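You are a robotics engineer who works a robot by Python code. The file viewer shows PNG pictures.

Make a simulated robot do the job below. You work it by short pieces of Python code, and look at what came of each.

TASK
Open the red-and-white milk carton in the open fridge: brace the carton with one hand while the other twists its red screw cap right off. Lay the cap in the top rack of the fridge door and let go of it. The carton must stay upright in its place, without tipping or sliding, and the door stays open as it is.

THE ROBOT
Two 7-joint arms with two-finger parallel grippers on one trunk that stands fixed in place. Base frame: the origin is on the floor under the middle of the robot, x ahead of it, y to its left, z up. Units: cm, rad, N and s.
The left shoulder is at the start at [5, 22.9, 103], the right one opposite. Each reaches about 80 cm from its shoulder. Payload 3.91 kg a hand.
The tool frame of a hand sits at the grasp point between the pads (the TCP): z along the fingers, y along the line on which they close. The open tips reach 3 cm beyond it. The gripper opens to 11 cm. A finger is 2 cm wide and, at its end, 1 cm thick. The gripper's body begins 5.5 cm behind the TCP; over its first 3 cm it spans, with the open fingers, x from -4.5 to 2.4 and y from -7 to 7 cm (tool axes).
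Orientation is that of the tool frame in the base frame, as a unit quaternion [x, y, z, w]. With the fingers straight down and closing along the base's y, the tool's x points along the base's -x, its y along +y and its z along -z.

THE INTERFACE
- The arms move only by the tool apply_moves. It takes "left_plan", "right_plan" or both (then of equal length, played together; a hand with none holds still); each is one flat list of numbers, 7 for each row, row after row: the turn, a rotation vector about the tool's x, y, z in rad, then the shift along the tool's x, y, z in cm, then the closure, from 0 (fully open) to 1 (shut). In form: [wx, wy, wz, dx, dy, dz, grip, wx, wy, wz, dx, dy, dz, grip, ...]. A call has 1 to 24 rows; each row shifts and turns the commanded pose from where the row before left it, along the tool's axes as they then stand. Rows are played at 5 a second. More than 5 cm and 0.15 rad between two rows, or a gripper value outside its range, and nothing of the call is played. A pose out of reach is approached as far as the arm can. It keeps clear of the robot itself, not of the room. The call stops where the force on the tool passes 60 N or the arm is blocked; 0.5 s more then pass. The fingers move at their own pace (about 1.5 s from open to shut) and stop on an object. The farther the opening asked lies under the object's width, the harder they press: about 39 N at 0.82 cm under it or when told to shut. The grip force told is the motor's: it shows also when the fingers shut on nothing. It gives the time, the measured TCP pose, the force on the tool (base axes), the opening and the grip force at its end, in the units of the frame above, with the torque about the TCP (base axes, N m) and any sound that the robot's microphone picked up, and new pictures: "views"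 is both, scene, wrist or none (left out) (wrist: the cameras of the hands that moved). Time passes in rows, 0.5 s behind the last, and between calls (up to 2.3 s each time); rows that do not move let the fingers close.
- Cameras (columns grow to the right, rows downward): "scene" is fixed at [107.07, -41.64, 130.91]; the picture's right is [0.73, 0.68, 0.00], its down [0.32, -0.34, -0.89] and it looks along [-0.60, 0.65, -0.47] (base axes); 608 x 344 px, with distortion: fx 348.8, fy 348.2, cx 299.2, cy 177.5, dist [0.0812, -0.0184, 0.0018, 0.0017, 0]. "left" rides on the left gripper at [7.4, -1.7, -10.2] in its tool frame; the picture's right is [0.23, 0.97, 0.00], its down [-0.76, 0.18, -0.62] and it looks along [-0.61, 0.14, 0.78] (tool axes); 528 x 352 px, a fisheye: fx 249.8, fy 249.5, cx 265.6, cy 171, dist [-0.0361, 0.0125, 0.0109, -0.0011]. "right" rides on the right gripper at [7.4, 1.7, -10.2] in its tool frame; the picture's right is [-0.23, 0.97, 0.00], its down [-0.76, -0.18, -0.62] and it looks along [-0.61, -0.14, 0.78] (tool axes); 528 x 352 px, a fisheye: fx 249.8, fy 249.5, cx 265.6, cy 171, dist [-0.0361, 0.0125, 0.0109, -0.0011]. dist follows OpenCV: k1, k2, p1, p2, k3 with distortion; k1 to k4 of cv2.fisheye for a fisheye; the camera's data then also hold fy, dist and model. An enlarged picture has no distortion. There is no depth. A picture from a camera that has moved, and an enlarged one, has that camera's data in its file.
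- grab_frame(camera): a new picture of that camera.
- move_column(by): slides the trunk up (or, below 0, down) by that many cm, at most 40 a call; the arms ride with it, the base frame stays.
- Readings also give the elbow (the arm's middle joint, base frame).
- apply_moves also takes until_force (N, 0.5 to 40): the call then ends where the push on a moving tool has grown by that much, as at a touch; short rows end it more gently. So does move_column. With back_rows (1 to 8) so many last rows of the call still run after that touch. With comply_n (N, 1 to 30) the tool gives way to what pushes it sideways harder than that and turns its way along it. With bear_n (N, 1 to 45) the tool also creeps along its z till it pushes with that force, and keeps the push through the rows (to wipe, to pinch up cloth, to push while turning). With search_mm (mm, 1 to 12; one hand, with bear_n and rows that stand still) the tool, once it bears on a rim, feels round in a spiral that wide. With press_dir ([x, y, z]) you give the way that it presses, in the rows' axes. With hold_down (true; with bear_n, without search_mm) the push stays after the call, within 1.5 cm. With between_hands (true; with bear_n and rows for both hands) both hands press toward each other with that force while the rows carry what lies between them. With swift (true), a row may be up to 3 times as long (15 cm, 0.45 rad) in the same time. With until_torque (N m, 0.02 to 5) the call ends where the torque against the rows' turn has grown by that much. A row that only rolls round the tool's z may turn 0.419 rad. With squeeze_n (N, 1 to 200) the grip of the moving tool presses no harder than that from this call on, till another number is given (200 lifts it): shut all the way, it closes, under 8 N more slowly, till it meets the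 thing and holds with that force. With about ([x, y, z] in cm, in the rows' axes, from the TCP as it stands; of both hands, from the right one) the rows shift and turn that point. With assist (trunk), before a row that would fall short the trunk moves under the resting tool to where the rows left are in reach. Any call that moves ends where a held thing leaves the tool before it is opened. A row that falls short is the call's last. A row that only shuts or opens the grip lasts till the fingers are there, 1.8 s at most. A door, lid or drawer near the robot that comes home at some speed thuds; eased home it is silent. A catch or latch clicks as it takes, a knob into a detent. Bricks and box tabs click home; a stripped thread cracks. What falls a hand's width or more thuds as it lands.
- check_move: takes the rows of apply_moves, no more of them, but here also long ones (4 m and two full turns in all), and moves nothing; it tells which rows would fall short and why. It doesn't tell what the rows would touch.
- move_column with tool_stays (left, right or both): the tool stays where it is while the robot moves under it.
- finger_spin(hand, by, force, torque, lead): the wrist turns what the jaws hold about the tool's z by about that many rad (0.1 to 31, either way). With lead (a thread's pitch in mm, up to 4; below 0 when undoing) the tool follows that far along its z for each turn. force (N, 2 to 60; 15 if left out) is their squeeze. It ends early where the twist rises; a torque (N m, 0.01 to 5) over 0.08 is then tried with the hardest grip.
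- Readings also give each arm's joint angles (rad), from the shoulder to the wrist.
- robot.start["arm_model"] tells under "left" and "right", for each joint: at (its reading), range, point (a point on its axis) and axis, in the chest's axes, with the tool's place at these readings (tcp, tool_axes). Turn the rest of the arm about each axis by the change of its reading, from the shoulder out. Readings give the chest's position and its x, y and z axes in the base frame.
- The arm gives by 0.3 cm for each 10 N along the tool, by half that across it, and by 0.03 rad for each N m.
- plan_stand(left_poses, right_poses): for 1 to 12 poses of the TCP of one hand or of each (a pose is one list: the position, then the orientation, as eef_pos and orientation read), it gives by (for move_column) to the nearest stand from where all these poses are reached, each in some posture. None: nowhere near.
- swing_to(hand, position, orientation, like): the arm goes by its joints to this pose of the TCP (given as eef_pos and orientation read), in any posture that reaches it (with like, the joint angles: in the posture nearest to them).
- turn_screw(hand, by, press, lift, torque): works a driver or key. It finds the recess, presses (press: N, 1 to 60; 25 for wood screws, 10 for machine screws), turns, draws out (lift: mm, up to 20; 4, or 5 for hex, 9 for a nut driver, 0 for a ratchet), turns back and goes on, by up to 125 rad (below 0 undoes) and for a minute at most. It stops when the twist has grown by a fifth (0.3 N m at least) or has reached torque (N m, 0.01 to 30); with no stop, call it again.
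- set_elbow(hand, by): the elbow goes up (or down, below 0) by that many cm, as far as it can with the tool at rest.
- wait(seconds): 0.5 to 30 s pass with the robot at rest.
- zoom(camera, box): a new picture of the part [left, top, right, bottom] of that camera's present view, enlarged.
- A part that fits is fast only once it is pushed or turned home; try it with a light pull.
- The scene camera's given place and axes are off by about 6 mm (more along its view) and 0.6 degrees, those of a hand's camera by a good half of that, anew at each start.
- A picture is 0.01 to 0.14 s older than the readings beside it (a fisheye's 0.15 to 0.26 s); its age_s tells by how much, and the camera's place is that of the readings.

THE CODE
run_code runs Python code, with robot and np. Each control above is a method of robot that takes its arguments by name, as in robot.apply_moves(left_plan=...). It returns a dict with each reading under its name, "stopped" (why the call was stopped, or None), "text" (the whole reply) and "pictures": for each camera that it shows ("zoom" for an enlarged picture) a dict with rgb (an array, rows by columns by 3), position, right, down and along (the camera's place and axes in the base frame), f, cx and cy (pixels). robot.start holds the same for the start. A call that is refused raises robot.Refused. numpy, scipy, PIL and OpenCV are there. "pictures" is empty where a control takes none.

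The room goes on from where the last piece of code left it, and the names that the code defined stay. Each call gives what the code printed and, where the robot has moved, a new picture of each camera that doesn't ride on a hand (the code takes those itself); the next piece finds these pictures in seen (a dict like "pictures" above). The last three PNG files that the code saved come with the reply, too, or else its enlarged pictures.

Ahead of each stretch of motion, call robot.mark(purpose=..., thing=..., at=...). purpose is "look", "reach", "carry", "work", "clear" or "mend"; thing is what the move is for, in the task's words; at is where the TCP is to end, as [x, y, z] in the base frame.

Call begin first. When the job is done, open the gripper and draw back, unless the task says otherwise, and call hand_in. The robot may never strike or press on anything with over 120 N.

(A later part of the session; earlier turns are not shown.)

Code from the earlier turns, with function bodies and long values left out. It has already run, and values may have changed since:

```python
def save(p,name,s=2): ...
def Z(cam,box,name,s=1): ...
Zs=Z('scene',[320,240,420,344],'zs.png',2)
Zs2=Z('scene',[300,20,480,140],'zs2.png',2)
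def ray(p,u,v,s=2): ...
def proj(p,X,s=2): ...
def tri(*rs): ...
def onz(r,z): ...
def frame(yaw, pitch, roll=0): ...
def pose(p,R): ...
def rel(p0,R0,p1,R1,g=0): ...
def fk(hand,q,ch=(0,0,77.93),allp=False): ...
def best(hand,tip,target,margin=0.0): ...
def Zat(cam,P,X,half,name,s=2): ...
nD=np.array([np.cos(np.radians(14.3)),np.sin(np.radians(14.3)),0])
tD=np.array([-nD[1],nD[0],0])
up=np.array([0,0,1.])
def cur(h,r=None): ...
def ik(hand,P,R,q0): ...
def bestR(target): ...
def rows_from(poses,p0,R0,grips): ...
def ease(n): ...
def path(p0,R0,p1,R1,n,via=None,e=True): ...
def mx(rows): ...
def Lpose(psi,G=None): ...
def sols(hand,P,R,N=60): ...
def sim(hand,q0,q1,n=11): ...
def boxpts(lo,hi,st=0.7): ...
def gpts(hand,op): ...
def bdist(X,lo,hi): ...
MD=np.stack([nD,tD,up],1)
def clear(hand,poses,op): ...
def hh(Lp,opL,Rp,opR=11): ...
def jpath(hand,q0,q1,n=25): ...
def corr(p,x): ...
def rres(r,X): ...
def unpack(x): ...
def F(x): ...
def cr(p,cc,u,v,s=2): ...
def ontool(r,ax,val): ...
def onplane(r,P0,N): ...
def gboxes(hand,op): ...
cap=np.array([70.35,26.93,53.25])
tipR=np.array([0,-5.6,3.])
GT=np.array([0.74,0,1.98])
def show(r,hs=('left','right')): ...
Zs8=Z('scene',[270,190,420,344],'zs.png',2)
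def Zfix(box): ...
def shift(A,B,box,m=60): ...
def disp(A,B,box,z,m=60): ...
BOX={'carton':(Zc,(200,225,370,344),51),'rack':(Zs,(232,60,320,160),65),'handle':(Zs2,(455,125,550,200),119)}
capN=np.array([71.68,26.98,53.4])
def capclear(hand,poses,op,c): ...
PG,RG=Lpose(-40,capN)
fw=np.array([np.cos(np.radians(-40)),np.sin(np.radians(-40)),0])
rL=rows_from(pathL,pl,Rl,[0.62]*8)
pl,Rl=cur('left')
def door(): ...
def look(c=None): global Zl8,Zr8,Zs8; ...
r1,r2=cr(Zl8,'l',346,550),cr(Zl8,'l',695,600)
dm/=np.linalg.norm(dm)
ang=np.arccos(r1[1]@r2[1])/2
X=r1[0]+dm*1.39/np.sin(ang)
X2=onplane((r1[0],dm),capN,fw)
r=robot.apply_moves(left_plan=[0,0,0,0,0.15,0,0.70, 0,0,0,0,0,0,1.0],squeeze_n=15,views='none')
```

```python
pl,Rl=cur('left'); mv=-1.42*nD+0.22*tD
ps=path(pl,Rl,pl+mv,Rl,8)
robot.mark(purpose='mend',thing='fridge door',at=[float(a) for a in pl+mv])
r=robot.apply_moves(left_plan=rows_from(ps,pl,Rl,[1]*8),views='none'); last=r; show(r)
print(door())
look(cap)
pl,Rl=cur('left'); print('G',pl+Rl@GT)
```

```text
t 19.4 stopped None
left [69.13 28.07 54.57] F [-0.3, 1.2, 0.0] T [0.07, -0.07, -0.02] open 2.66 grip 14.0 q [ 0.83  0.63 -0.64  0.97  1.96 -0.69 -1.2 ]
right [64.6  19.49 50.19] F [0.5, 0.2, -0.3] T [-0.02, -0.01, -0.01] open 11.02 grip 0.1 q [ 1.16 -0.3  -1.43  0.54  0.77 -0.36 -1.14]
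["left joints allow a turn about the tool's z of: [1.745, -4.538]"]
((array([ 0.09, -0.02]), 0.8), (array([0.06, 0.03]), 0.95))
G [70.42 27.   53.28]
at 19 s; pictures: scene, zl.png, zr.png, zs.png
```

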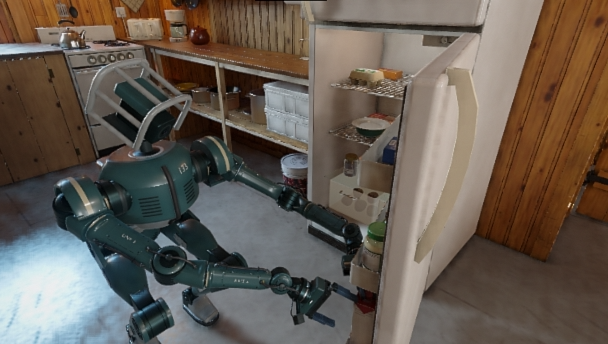

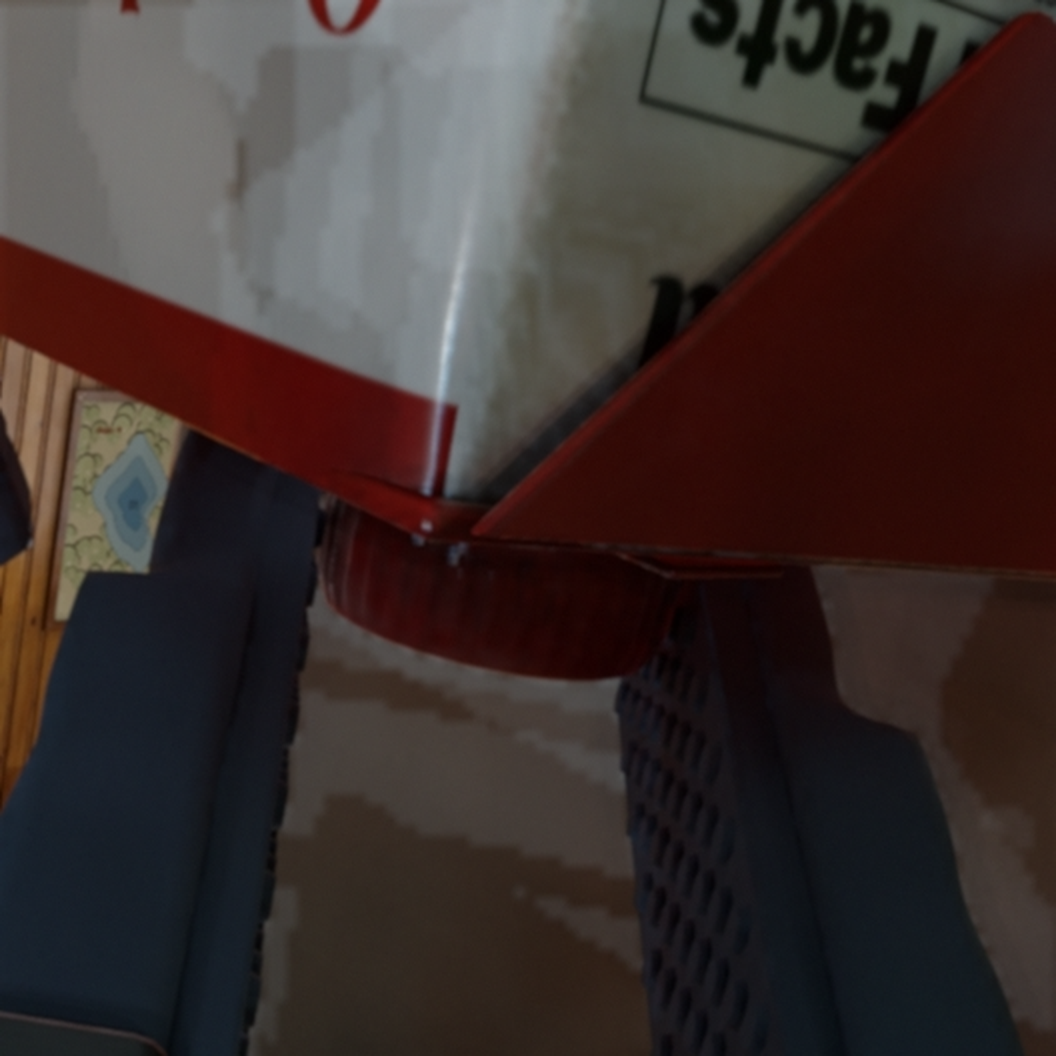

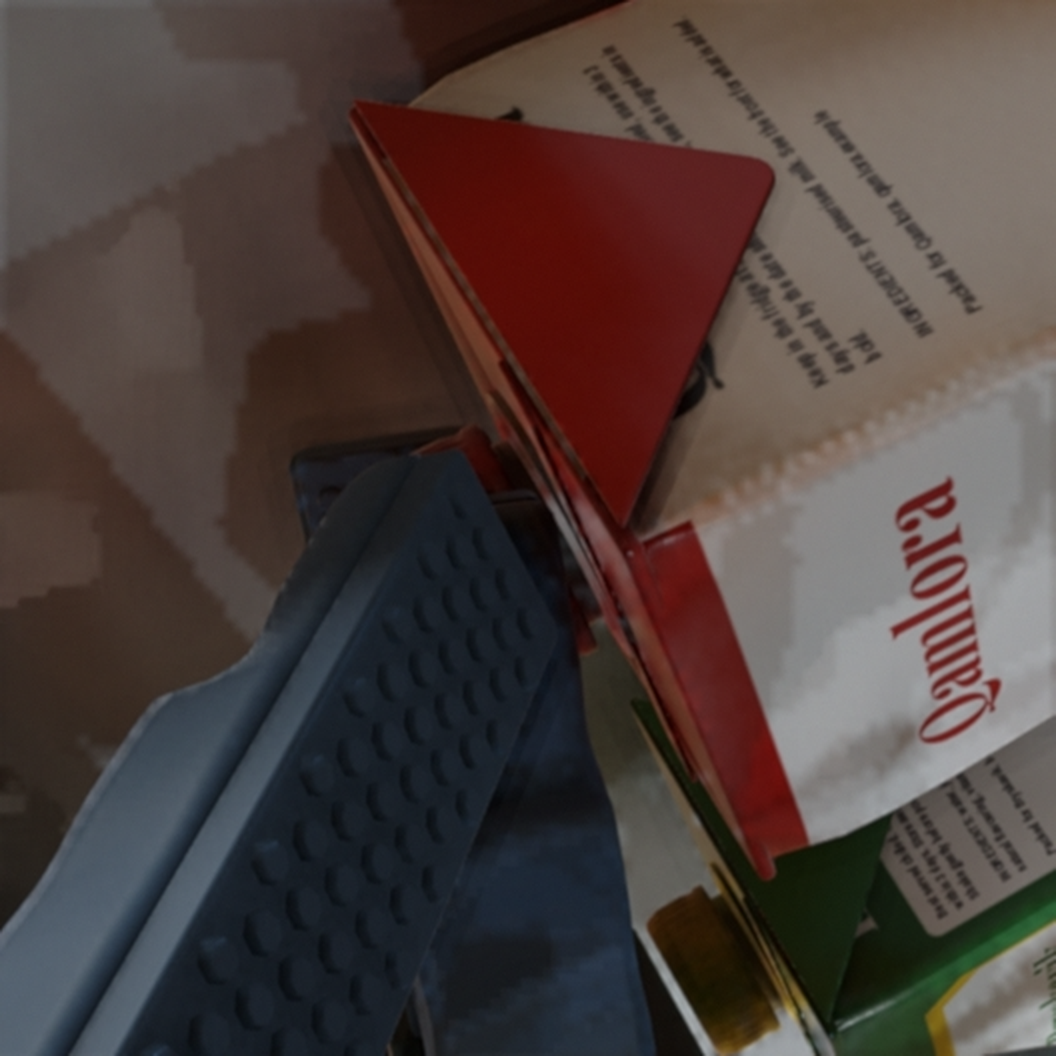

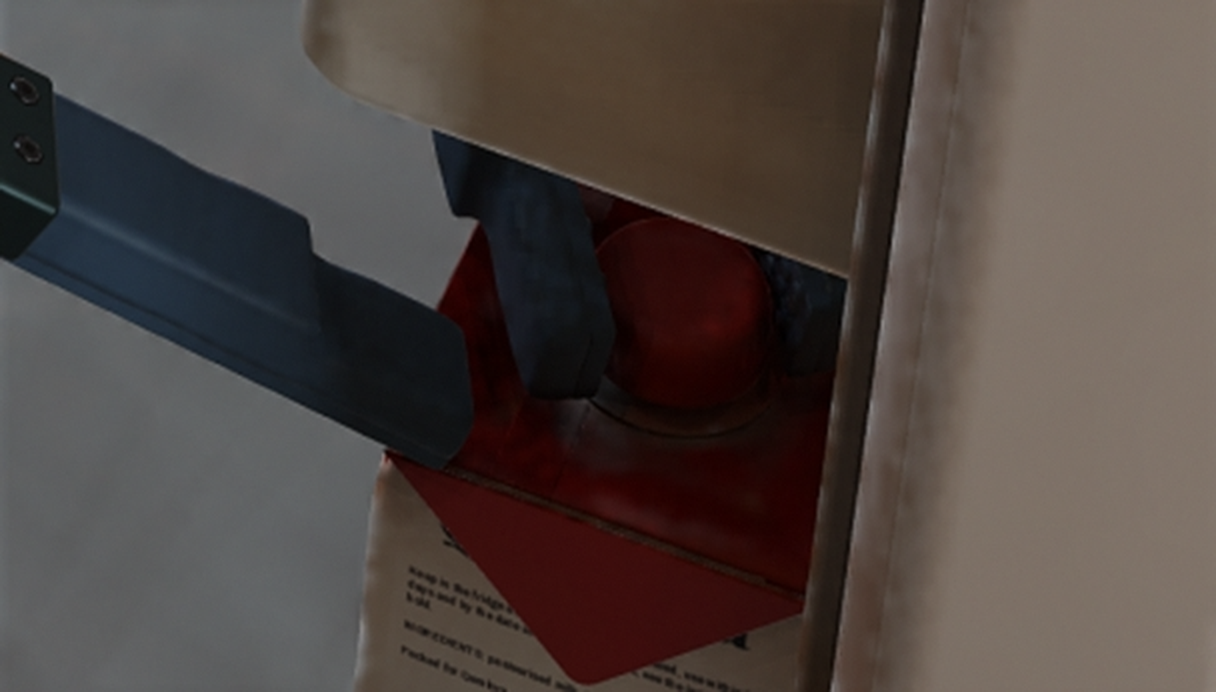

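```python
pr,Rr=cur('right'); O=np.array([70.35,26.93,0])
A,_=tri(cr(Zs8,'s',440,468),cr(Zr8,'r',462,451)); print('tip right corner',A,_,pr+Rr@np.array([1,-5.74,3.05]))
B,_=tri(cr(Zs8,'s',383,452),cr(Zr8,'r',623,526)); print('flap corner',B,_)
print('tip right corner rel flap corner',(A-B)@MD)
c1=tri(cr(Zs8,'s',381,435),cr(Zr8,'r',632,552))[0]; c2=tri(cr(Zr8,'r',767,878),cr(Zl8,'l',440,540))[0]; print(c1,c2)
for x in (1,0,-1): print(x,(pr+Rr@np.array([x,-5.65,3.0])-c1)@MD)
for dn in [0,0.2,0.4,0.6]:
    print(dn,robot.check_move(right_plan=rows_from([(pr-1.5*up+dn*nD+0.2*tD,Rr)],pr,Rr,[0]))['text'])
```

```text
tip right corner [69.58 22.17 53.38] [0.13 0.13] [69.49 22.32 53.55]
flap corner [68.47 22.5  52.55] [0.09 0.09]
tip right corner rel flap corner [ 0.99 -0.59  0.82]
[68.3  22.69 52.59] [66.52 29.2  52.57]
1 [ 0.99 -0.7   0.91]
0 [0.55 0.2  0.91]
-1 [0.11 1.1  0.91]
0 every row is in reach
0.2 every row is in reach
0.4 every row is in reach
0.6 every row is in reach
at 19 s; pictures: scene
```

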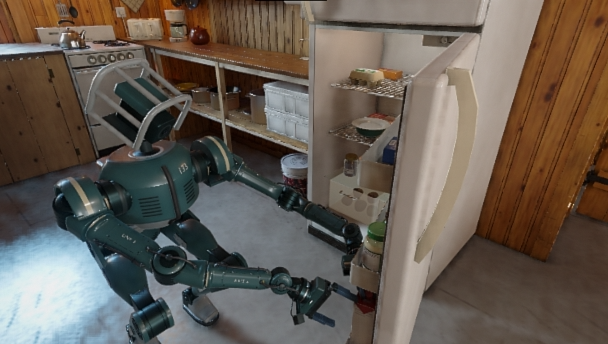

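```python
tgt=pr+0.38*nD+0.05*tD-0.6*up
robot.mark(purpose='work',thing='milk carton',at=[float(a) for a in tgt-0.3*up])
r=robot.apply_moves(right_plan=rows_from(path(pr,Rr,tgt,Rr,3,via=pr+0.38*nD),pr,Rr,[0]*3),views='none'); last=r; show(r,['right'])
pr,Rr=cur('right'); pd=[float(a) for a in Rr.T@(-up)]; print(pd,pr+Rr@tipR)
r=robot.apply_moves(right_plan=[0,0,0,0,0,0,0]*5,bear_n=10,press_dir=pd,hold_down=True,views='none'); last=r; show(r)
pr,Rr=cur('right'); print(pr+Rr@tipR)
print(door()); look(cap)
```

```text
t 20.2 stopped None
right [65.28 19.57 49.47] F [-0.2, 0.5, -0.5] T [0.02, 0.02, 0.01] open 11.02 grip 0.0 q [ 1.16 -0.35 -1.43  0.43  0.87 -0.32 -1.26]
["right joints allow a turn about the tool's z of: [1.571, -2.269]"]
[0.0021843333536512577, 0.8582271726672548, 0.513265378516192] [69.45 23.08 52.74]
t 21.5 stopped None
left [69.07 28.   54.54] F [0.5, 1.7, 0.1] T [0.1, 0.03, 0.09] open 2.66 grip 14.1 q [ 0.83  0.63 -0.64  0.97  1.95 -0.68 -1.2 ]
right [65.27 19.58 48.89] F [-2.0, -3.5, 7.3] T [0.41, -0.3, 0.03] open 11.02 grip 0.2 q [ 1.15 -0.38 -1.42  0.36  0.94 -0.26 -1.34]
["right joints allow a turn about the tool's z of: [1.047, -1.745]"]
[69.37 23.04 52.29]
((array([ 0.1 , -0.01]), 0.79), (array([0.1 , 0.03]), 0.93))
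at 21 s; pictures: scene, zl.png, zr.png, zs.png
```

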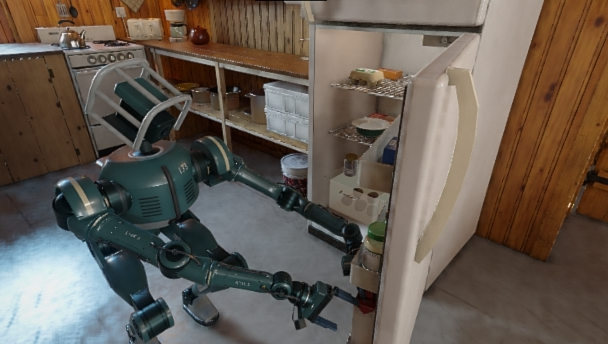

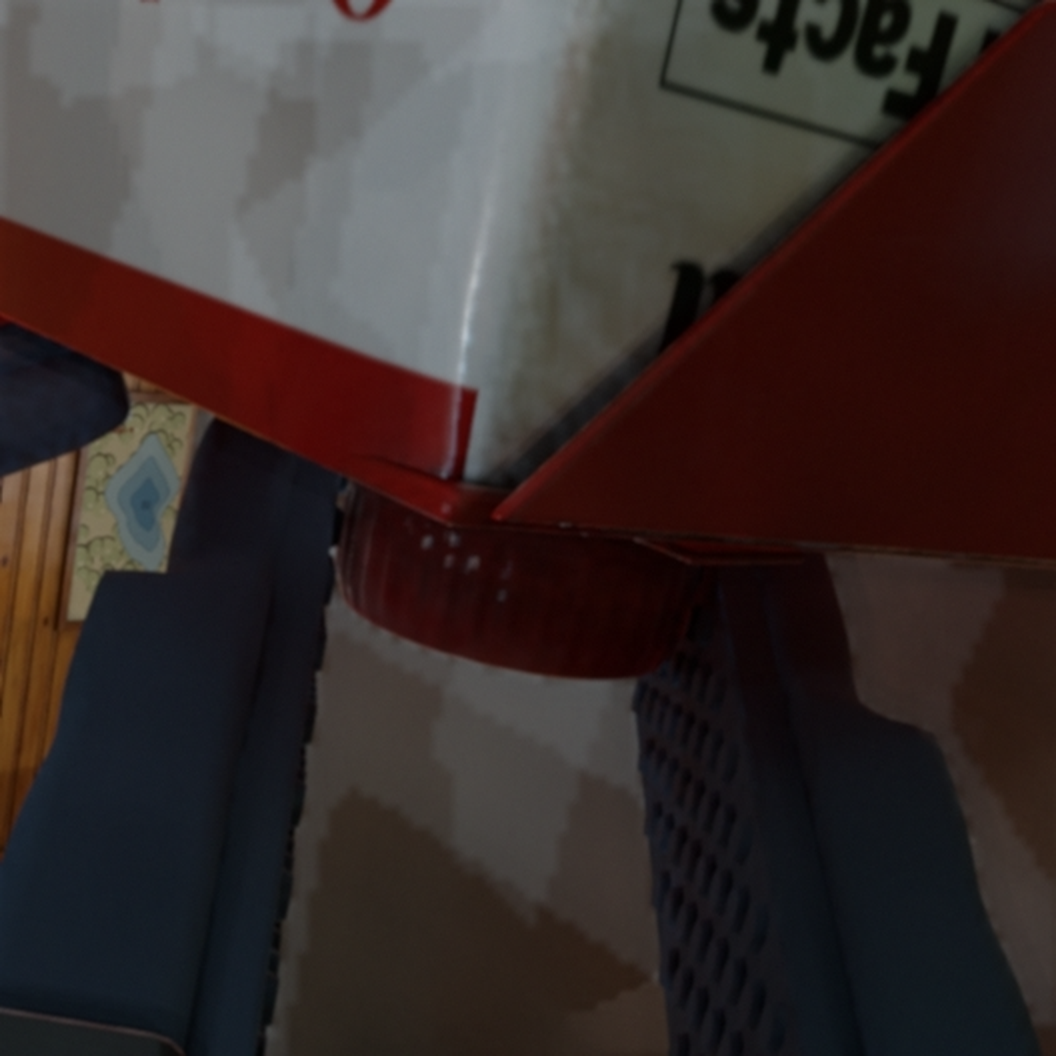

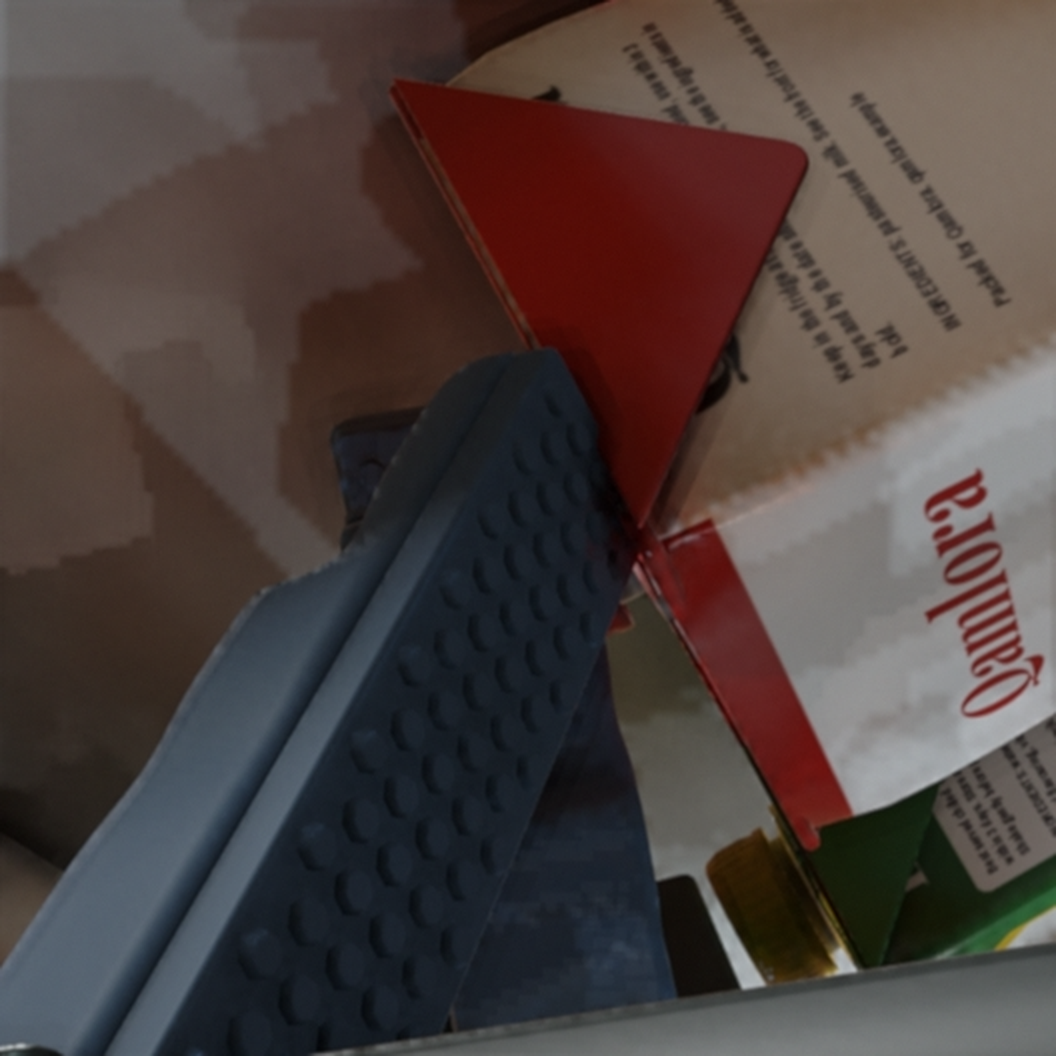

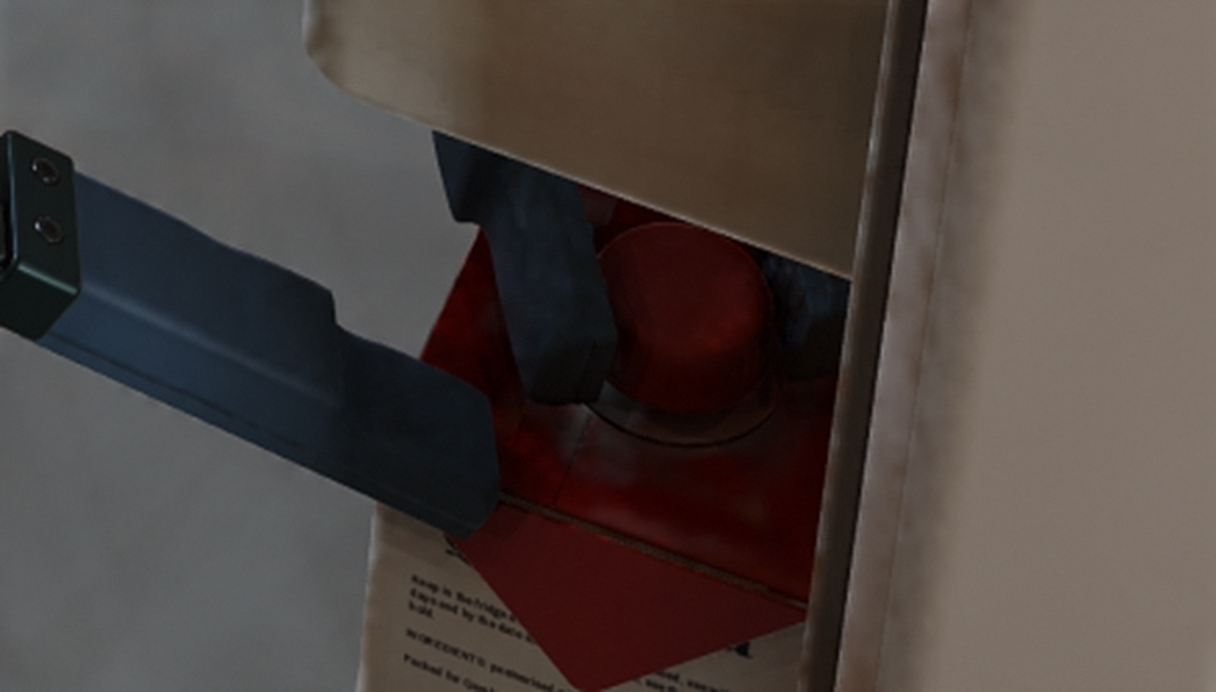

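```python
GT=np.array([0.70,0,2.03])
def yawof(R): return np.degrees(np.arctan2(R[1,2],R[0,2]))
def twistrows(deg,n,g,lift=0):
    pl,Rl=cur('left'); u=Rl.T@up
    return [float(a) for a in (list(u*np.radians(deg)/n)+list(u*lift/n)+[g])*n]
pl,Rl=cur('left'); print(yawof(Rl))
robot.mark(purpose='work',thing='red screw cap',at=[float(a) for a in Lpose(-30)[0]])
r=robot.apply_moves(left_plan=[0,0,0,0,0,0,1]+twistrows(10,6,1),about=[float(a) for a in GT],squeeze_n=35,until_torque=0.7,views='none'); last=r; show(r)
pl,Rl=cur('left'); print(yawof(Rl),pl+Rl@GT); pr,Rr=cur('right'); print(pr+Rr@tipR)
print(door()); look(cap)
```

```text
-39.84178522686014
t 23.2 stopped None
left [68.89 27.76 54.61] F [0.8, 4.2, -0.6] T [0.27, -0.02, -0.17] open 2.62 grip 30.1 q [ 0.8   0.7  -0.76  1.16  1.76 -0.41 -0.85]
right [65.39 19.64 48.83] F [0.1, -3.5, 9.0] T [0.5, -0.33, -0.07] open 11.02 grip 0.2 q [ 1.14 -0.39 -1.41  0.34  0.96 -0.25 -1.37]
["left joints allow a turn about the tool's z of: [2.094, -4.538]"]
-30.118065991095964 [70.39 26.9  53.34]
[69.5  23.08 52.24]
((array([ 0.08, -0.02]), 0.77), (array([0.08, 0.02]), 0.92))
at 23 s; pictures: scene, zl.png, zr.png, zs.png
```

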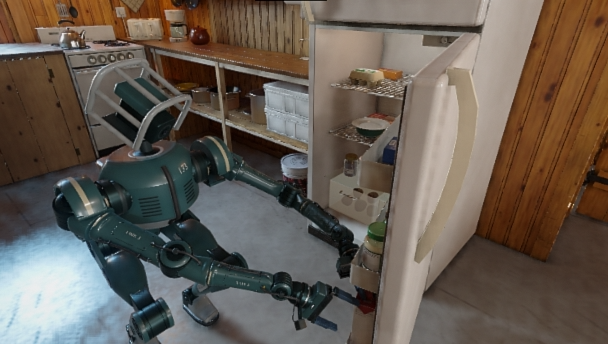

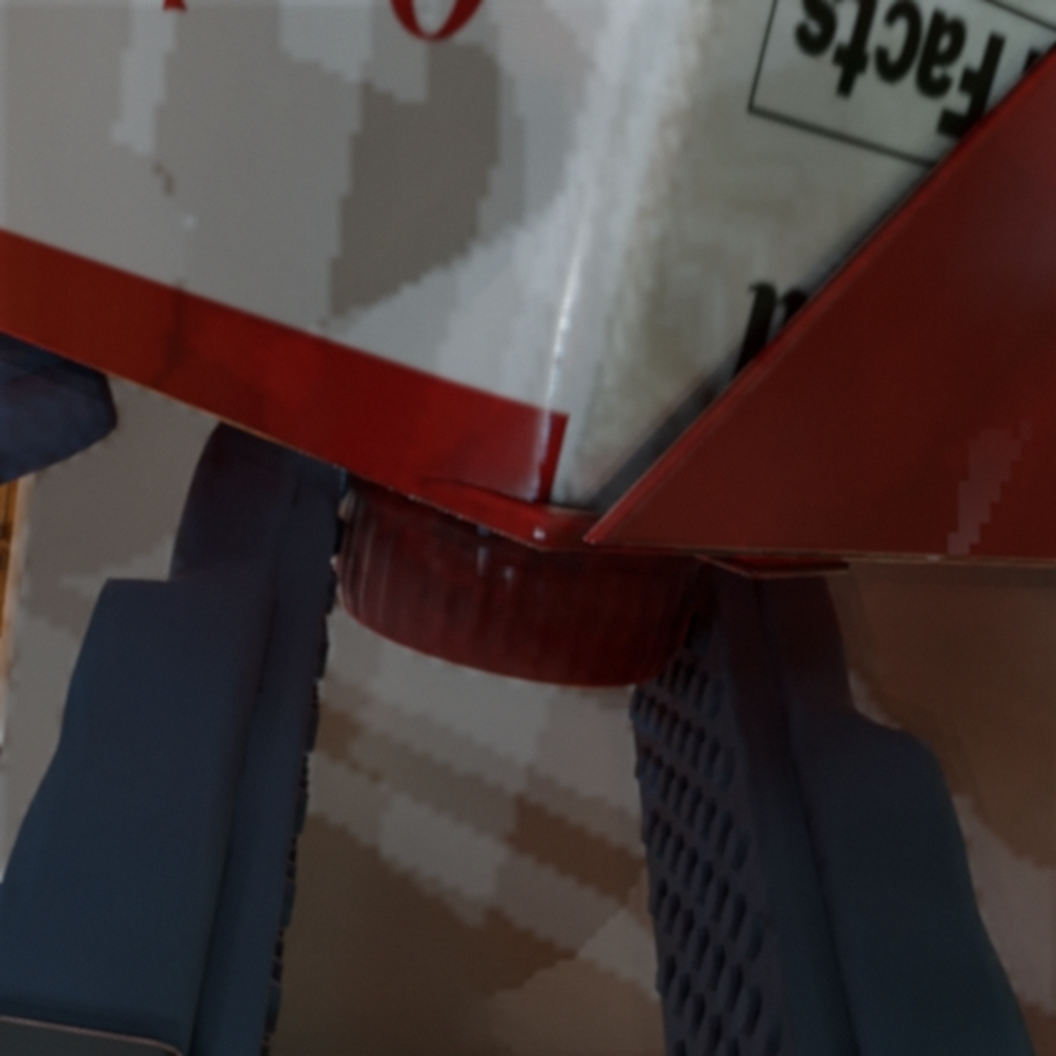

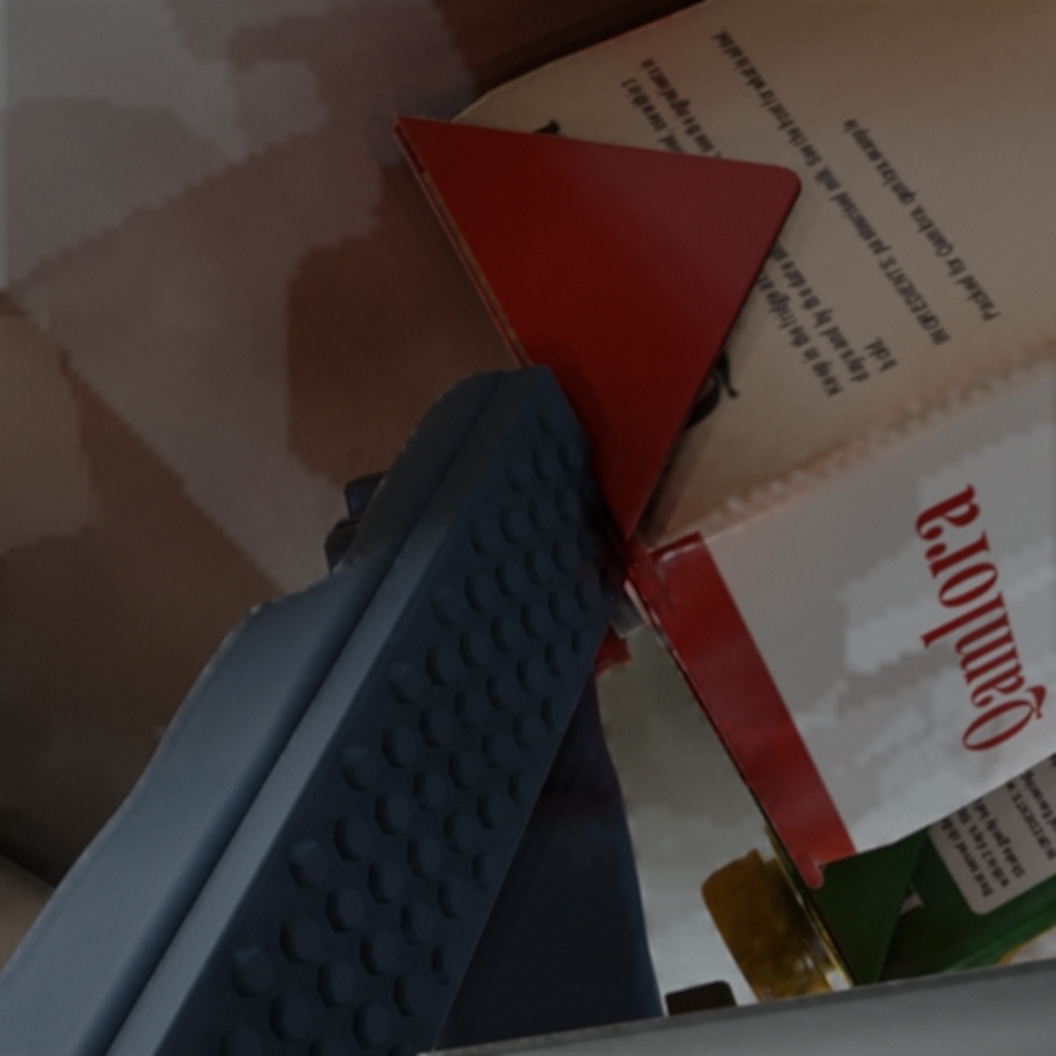

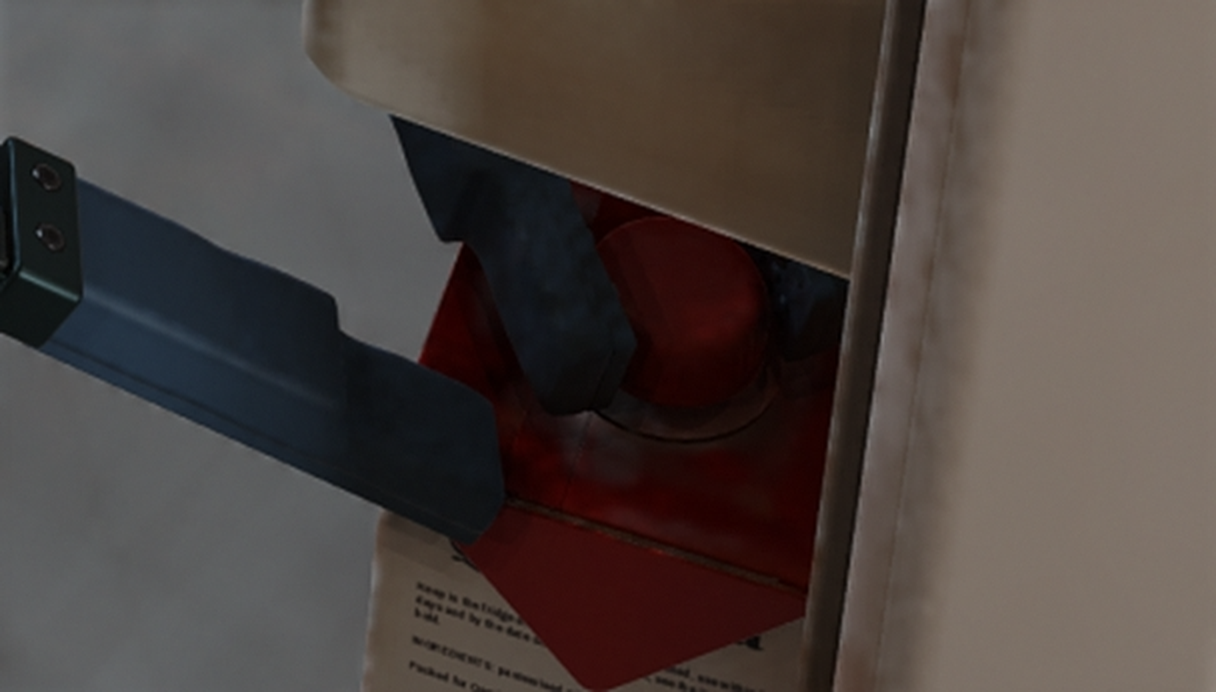

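```python
def axT(r):
    p,R=cur('left',r); return round(float(r['left_torque'][2]-np.cross(R@GT/100,r['left_wrist_force'])[2]),2)
def stat(r):
    p,R=cur('left',r); q,Q=cur('right',r)
    print('t',r['time'],r['stopped'] or '','yaw',round(yawof(R),1),'G',p+R@GT,'FL',r['left_wrist_force'],'Tax',axT(r),'op',r['left_opening'],'| tip',q+Q@tipR,'FR',r['right_wrist_force'],[l for l in r['text'].split('\n') if 'sound' in l or 'heard' in l])
robot.mark(purpose='work',thing='red screw cap',at=[float(a) for a in Lpose(-18)[0]])
r=robot.apply_moves(left_plan=twistrows(12,6,1),about=[float(a) for a in GT],until_torque=0.4,views='none'); last=r; stat(r)
print(door()); look(cap)
```

```text
t 24.7  yaw -18.1 G [70.36 26.98 53.46] FL [-0.5, 3.1, -0.3] Tax -0.15 op 2.62 | tip [69.5  23.1  52.26] FR [-0.4, -2.8, 9.7] []
((array([ 0.09, -0.02]), 0.74), (array([0.08, 0.02]), 0.92))
at 25 s; pictures: scene, zl.png, zr.png, zs.png
```

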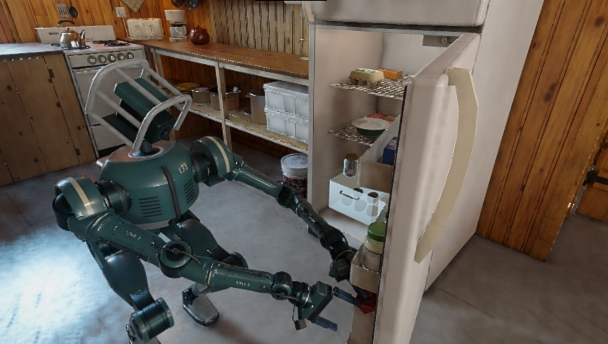

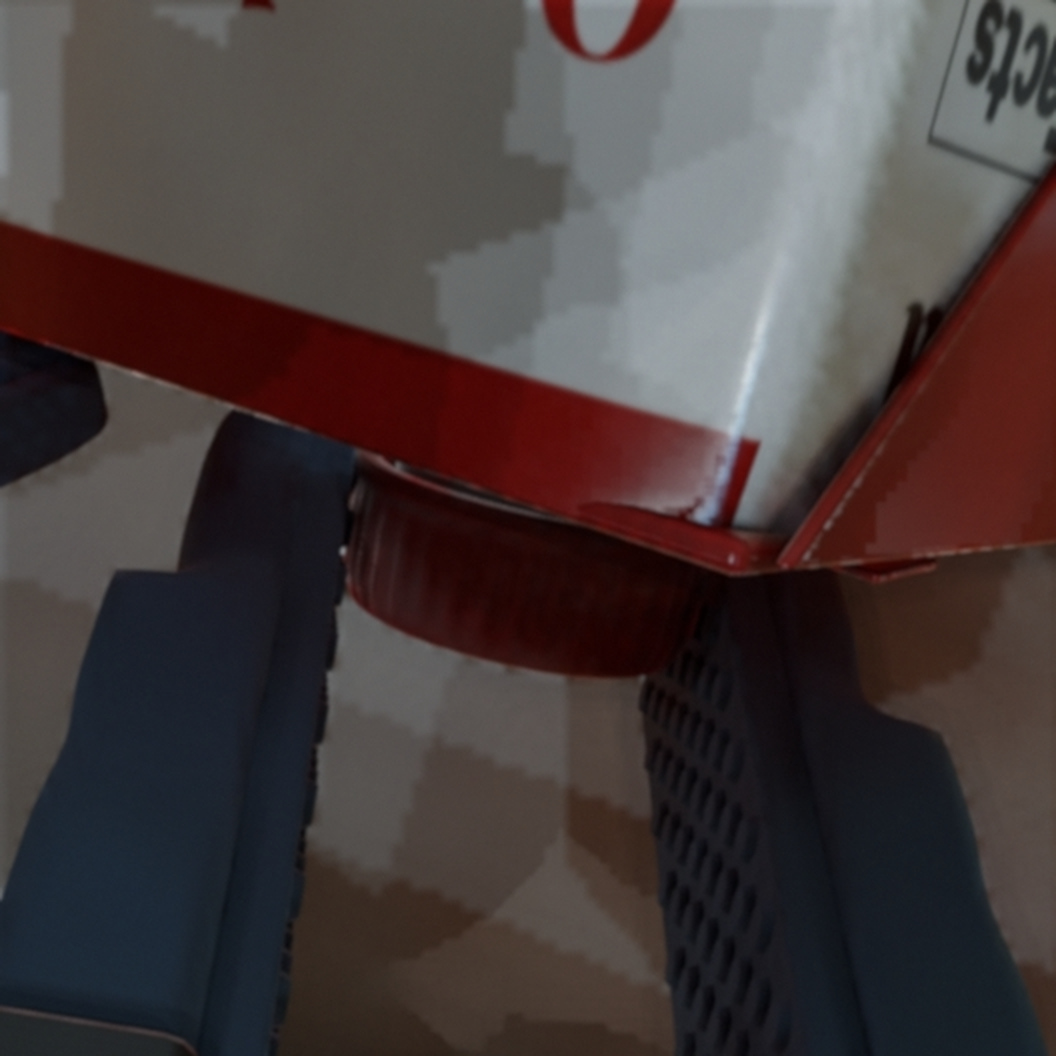

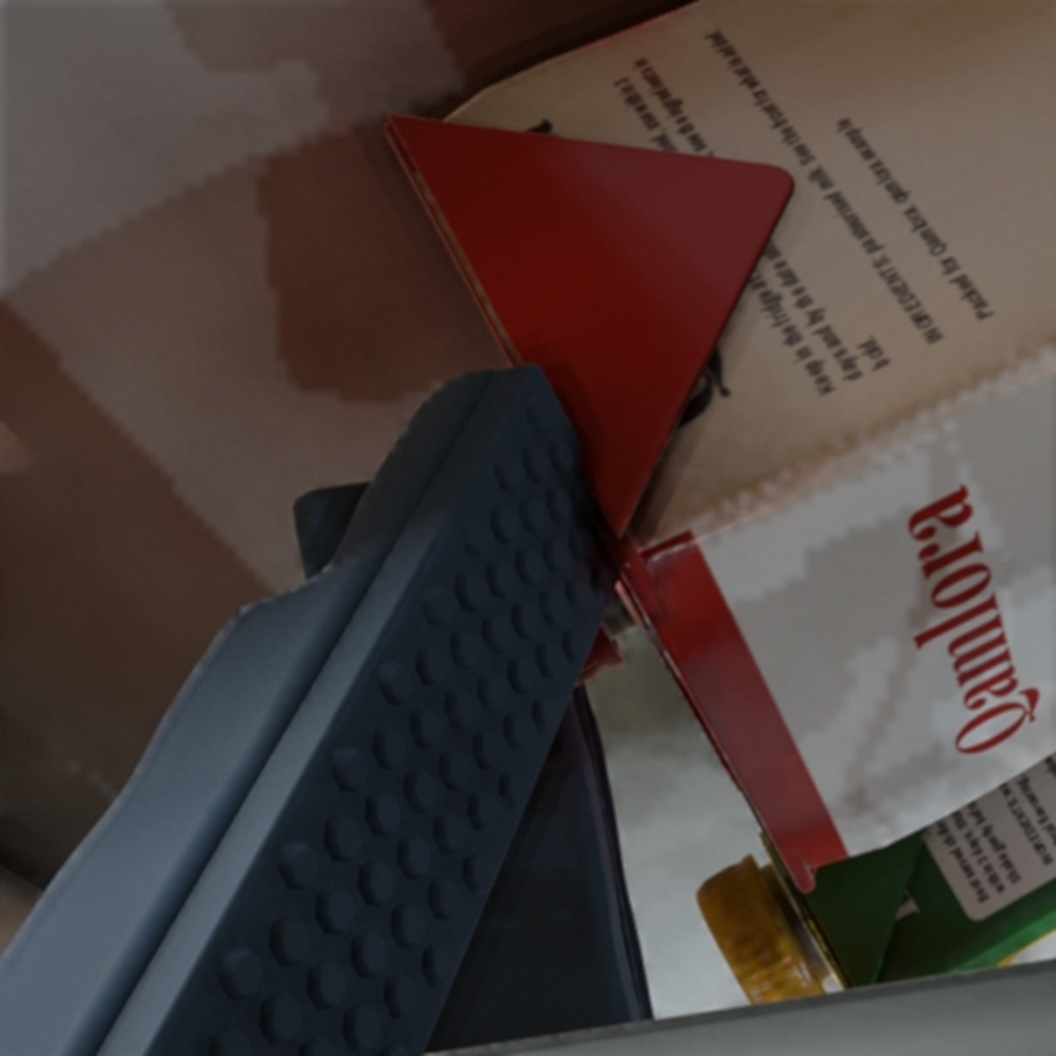

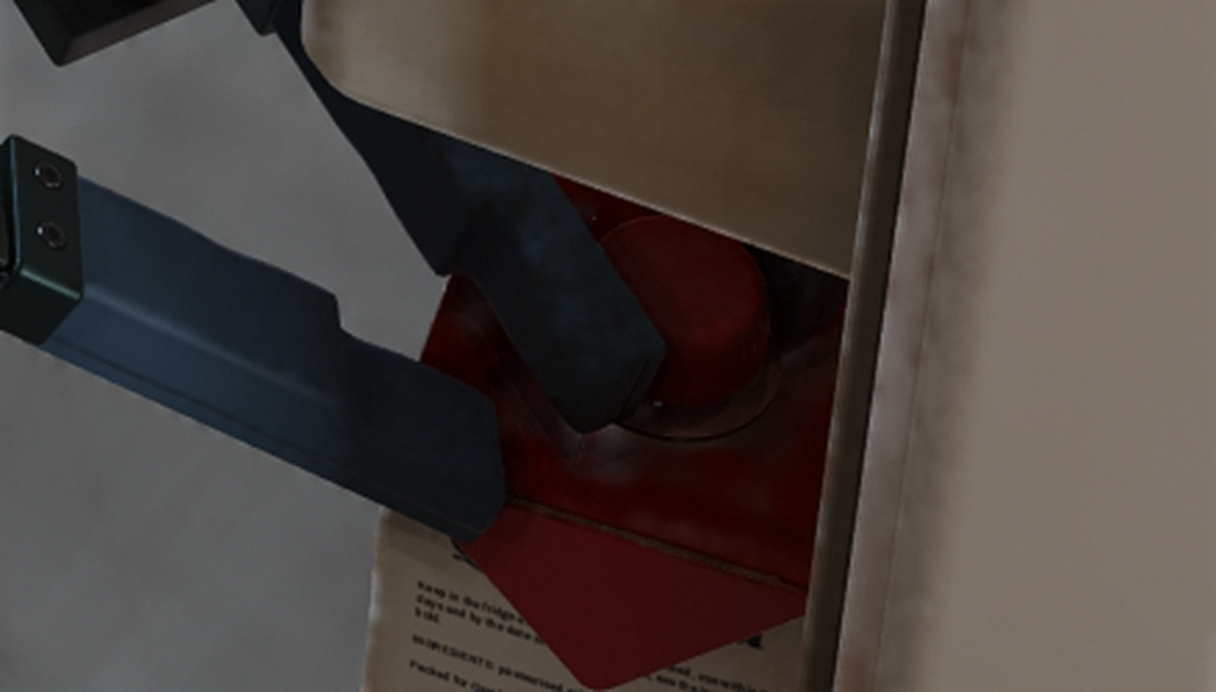

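```python
pl,Rl=cur('left'); G=pl+Rl@GT
for psi in [-18,-10,-5,0,5,10]:
    print(psi,hh(Lpose(psi,G),2.65,cur('right'))[2:7],hh(Lpose(psi,G),3.4,cur('right'))[2:7])
print(robot.check_move(left_plan=rows_from([Lpose(p_,G) for p_ in (-10,0,5,-10,-25,-40,-44)],pl,Rl,[1]*7))['text'])
```

```text
-18 [0.7, 2.0, 3.8, 4.4, 4.2] [0.4, 1.6, 3.8, 4.4, 4.2]
-10 [0.6, 1.7, 2.7, 3.2, 3.2] [0.3, 1.4, 2.7, 3.2, 3.2]
-5 [0.6, 1.5, 2.1, 2.6, 2.6] [0.4, 1.2, 2.1, 2.6, 2.6]
0 [0.4, 1.3, 1.4, 1.9, 2.2] [0.1, 0.9, 1.4, 1.9, 2.2]
5 [0.3, 0.8, 0.7, 1.4, 1.9] [0.1, 0.7, 0.7, 1.4, 1.9]
10 [0.2, 0.1, -0.0, 0.7, 1.0] [0.1, 0.1, -0.0, 0.7, 1.0]
every row is in reach
at 25 s; pictures: scene
```

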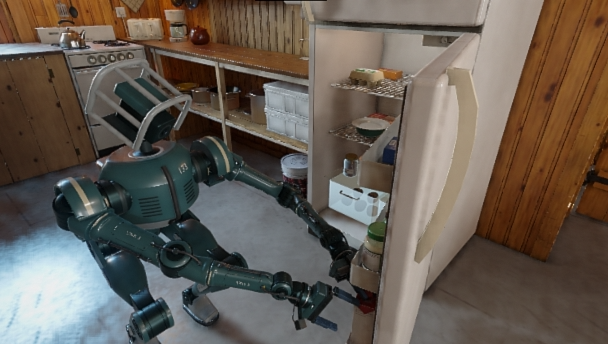

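```python
robot.mark(purpose='work',thing='red screw cap',at=[float(a) for a in Lpose(1,G)[0]])
r=robot.apply_moves(left_plan=twistrows(19,4,1),about=[float(a) for a in GT],until_torque=0.4,views='none'); last=r; stat(r)
r=robot.apply_moves(left_plan=[0,0,0,0,0,0,0.69],views='none'); last=r; stat(r)
print(door()); look(cap)
```

```text
t 26.1  yaw 1.1 G [70.38 26.98 53.39] FL [-0.1, 2.8, -0.2] Tax -0.02 op 2.62 | tip [69.48 23.1  52.26] FR [0.1, -3.1, 9.1] []
t 27.3  yaw 1.1 G [70.34 26.82 53.42] FL [0.0, 0.2, -0.8] Tax 0.02 op 3.42 | tip [69.47 23.19 52.18] FR [-0.6, -1.2, 8.8] []
((array([0.01, 0.01]), 0.81), (array([0.02, 0.03]), 0.95))
at 27 s; pictures: scene, zl.png, zr.png, zs.png
```

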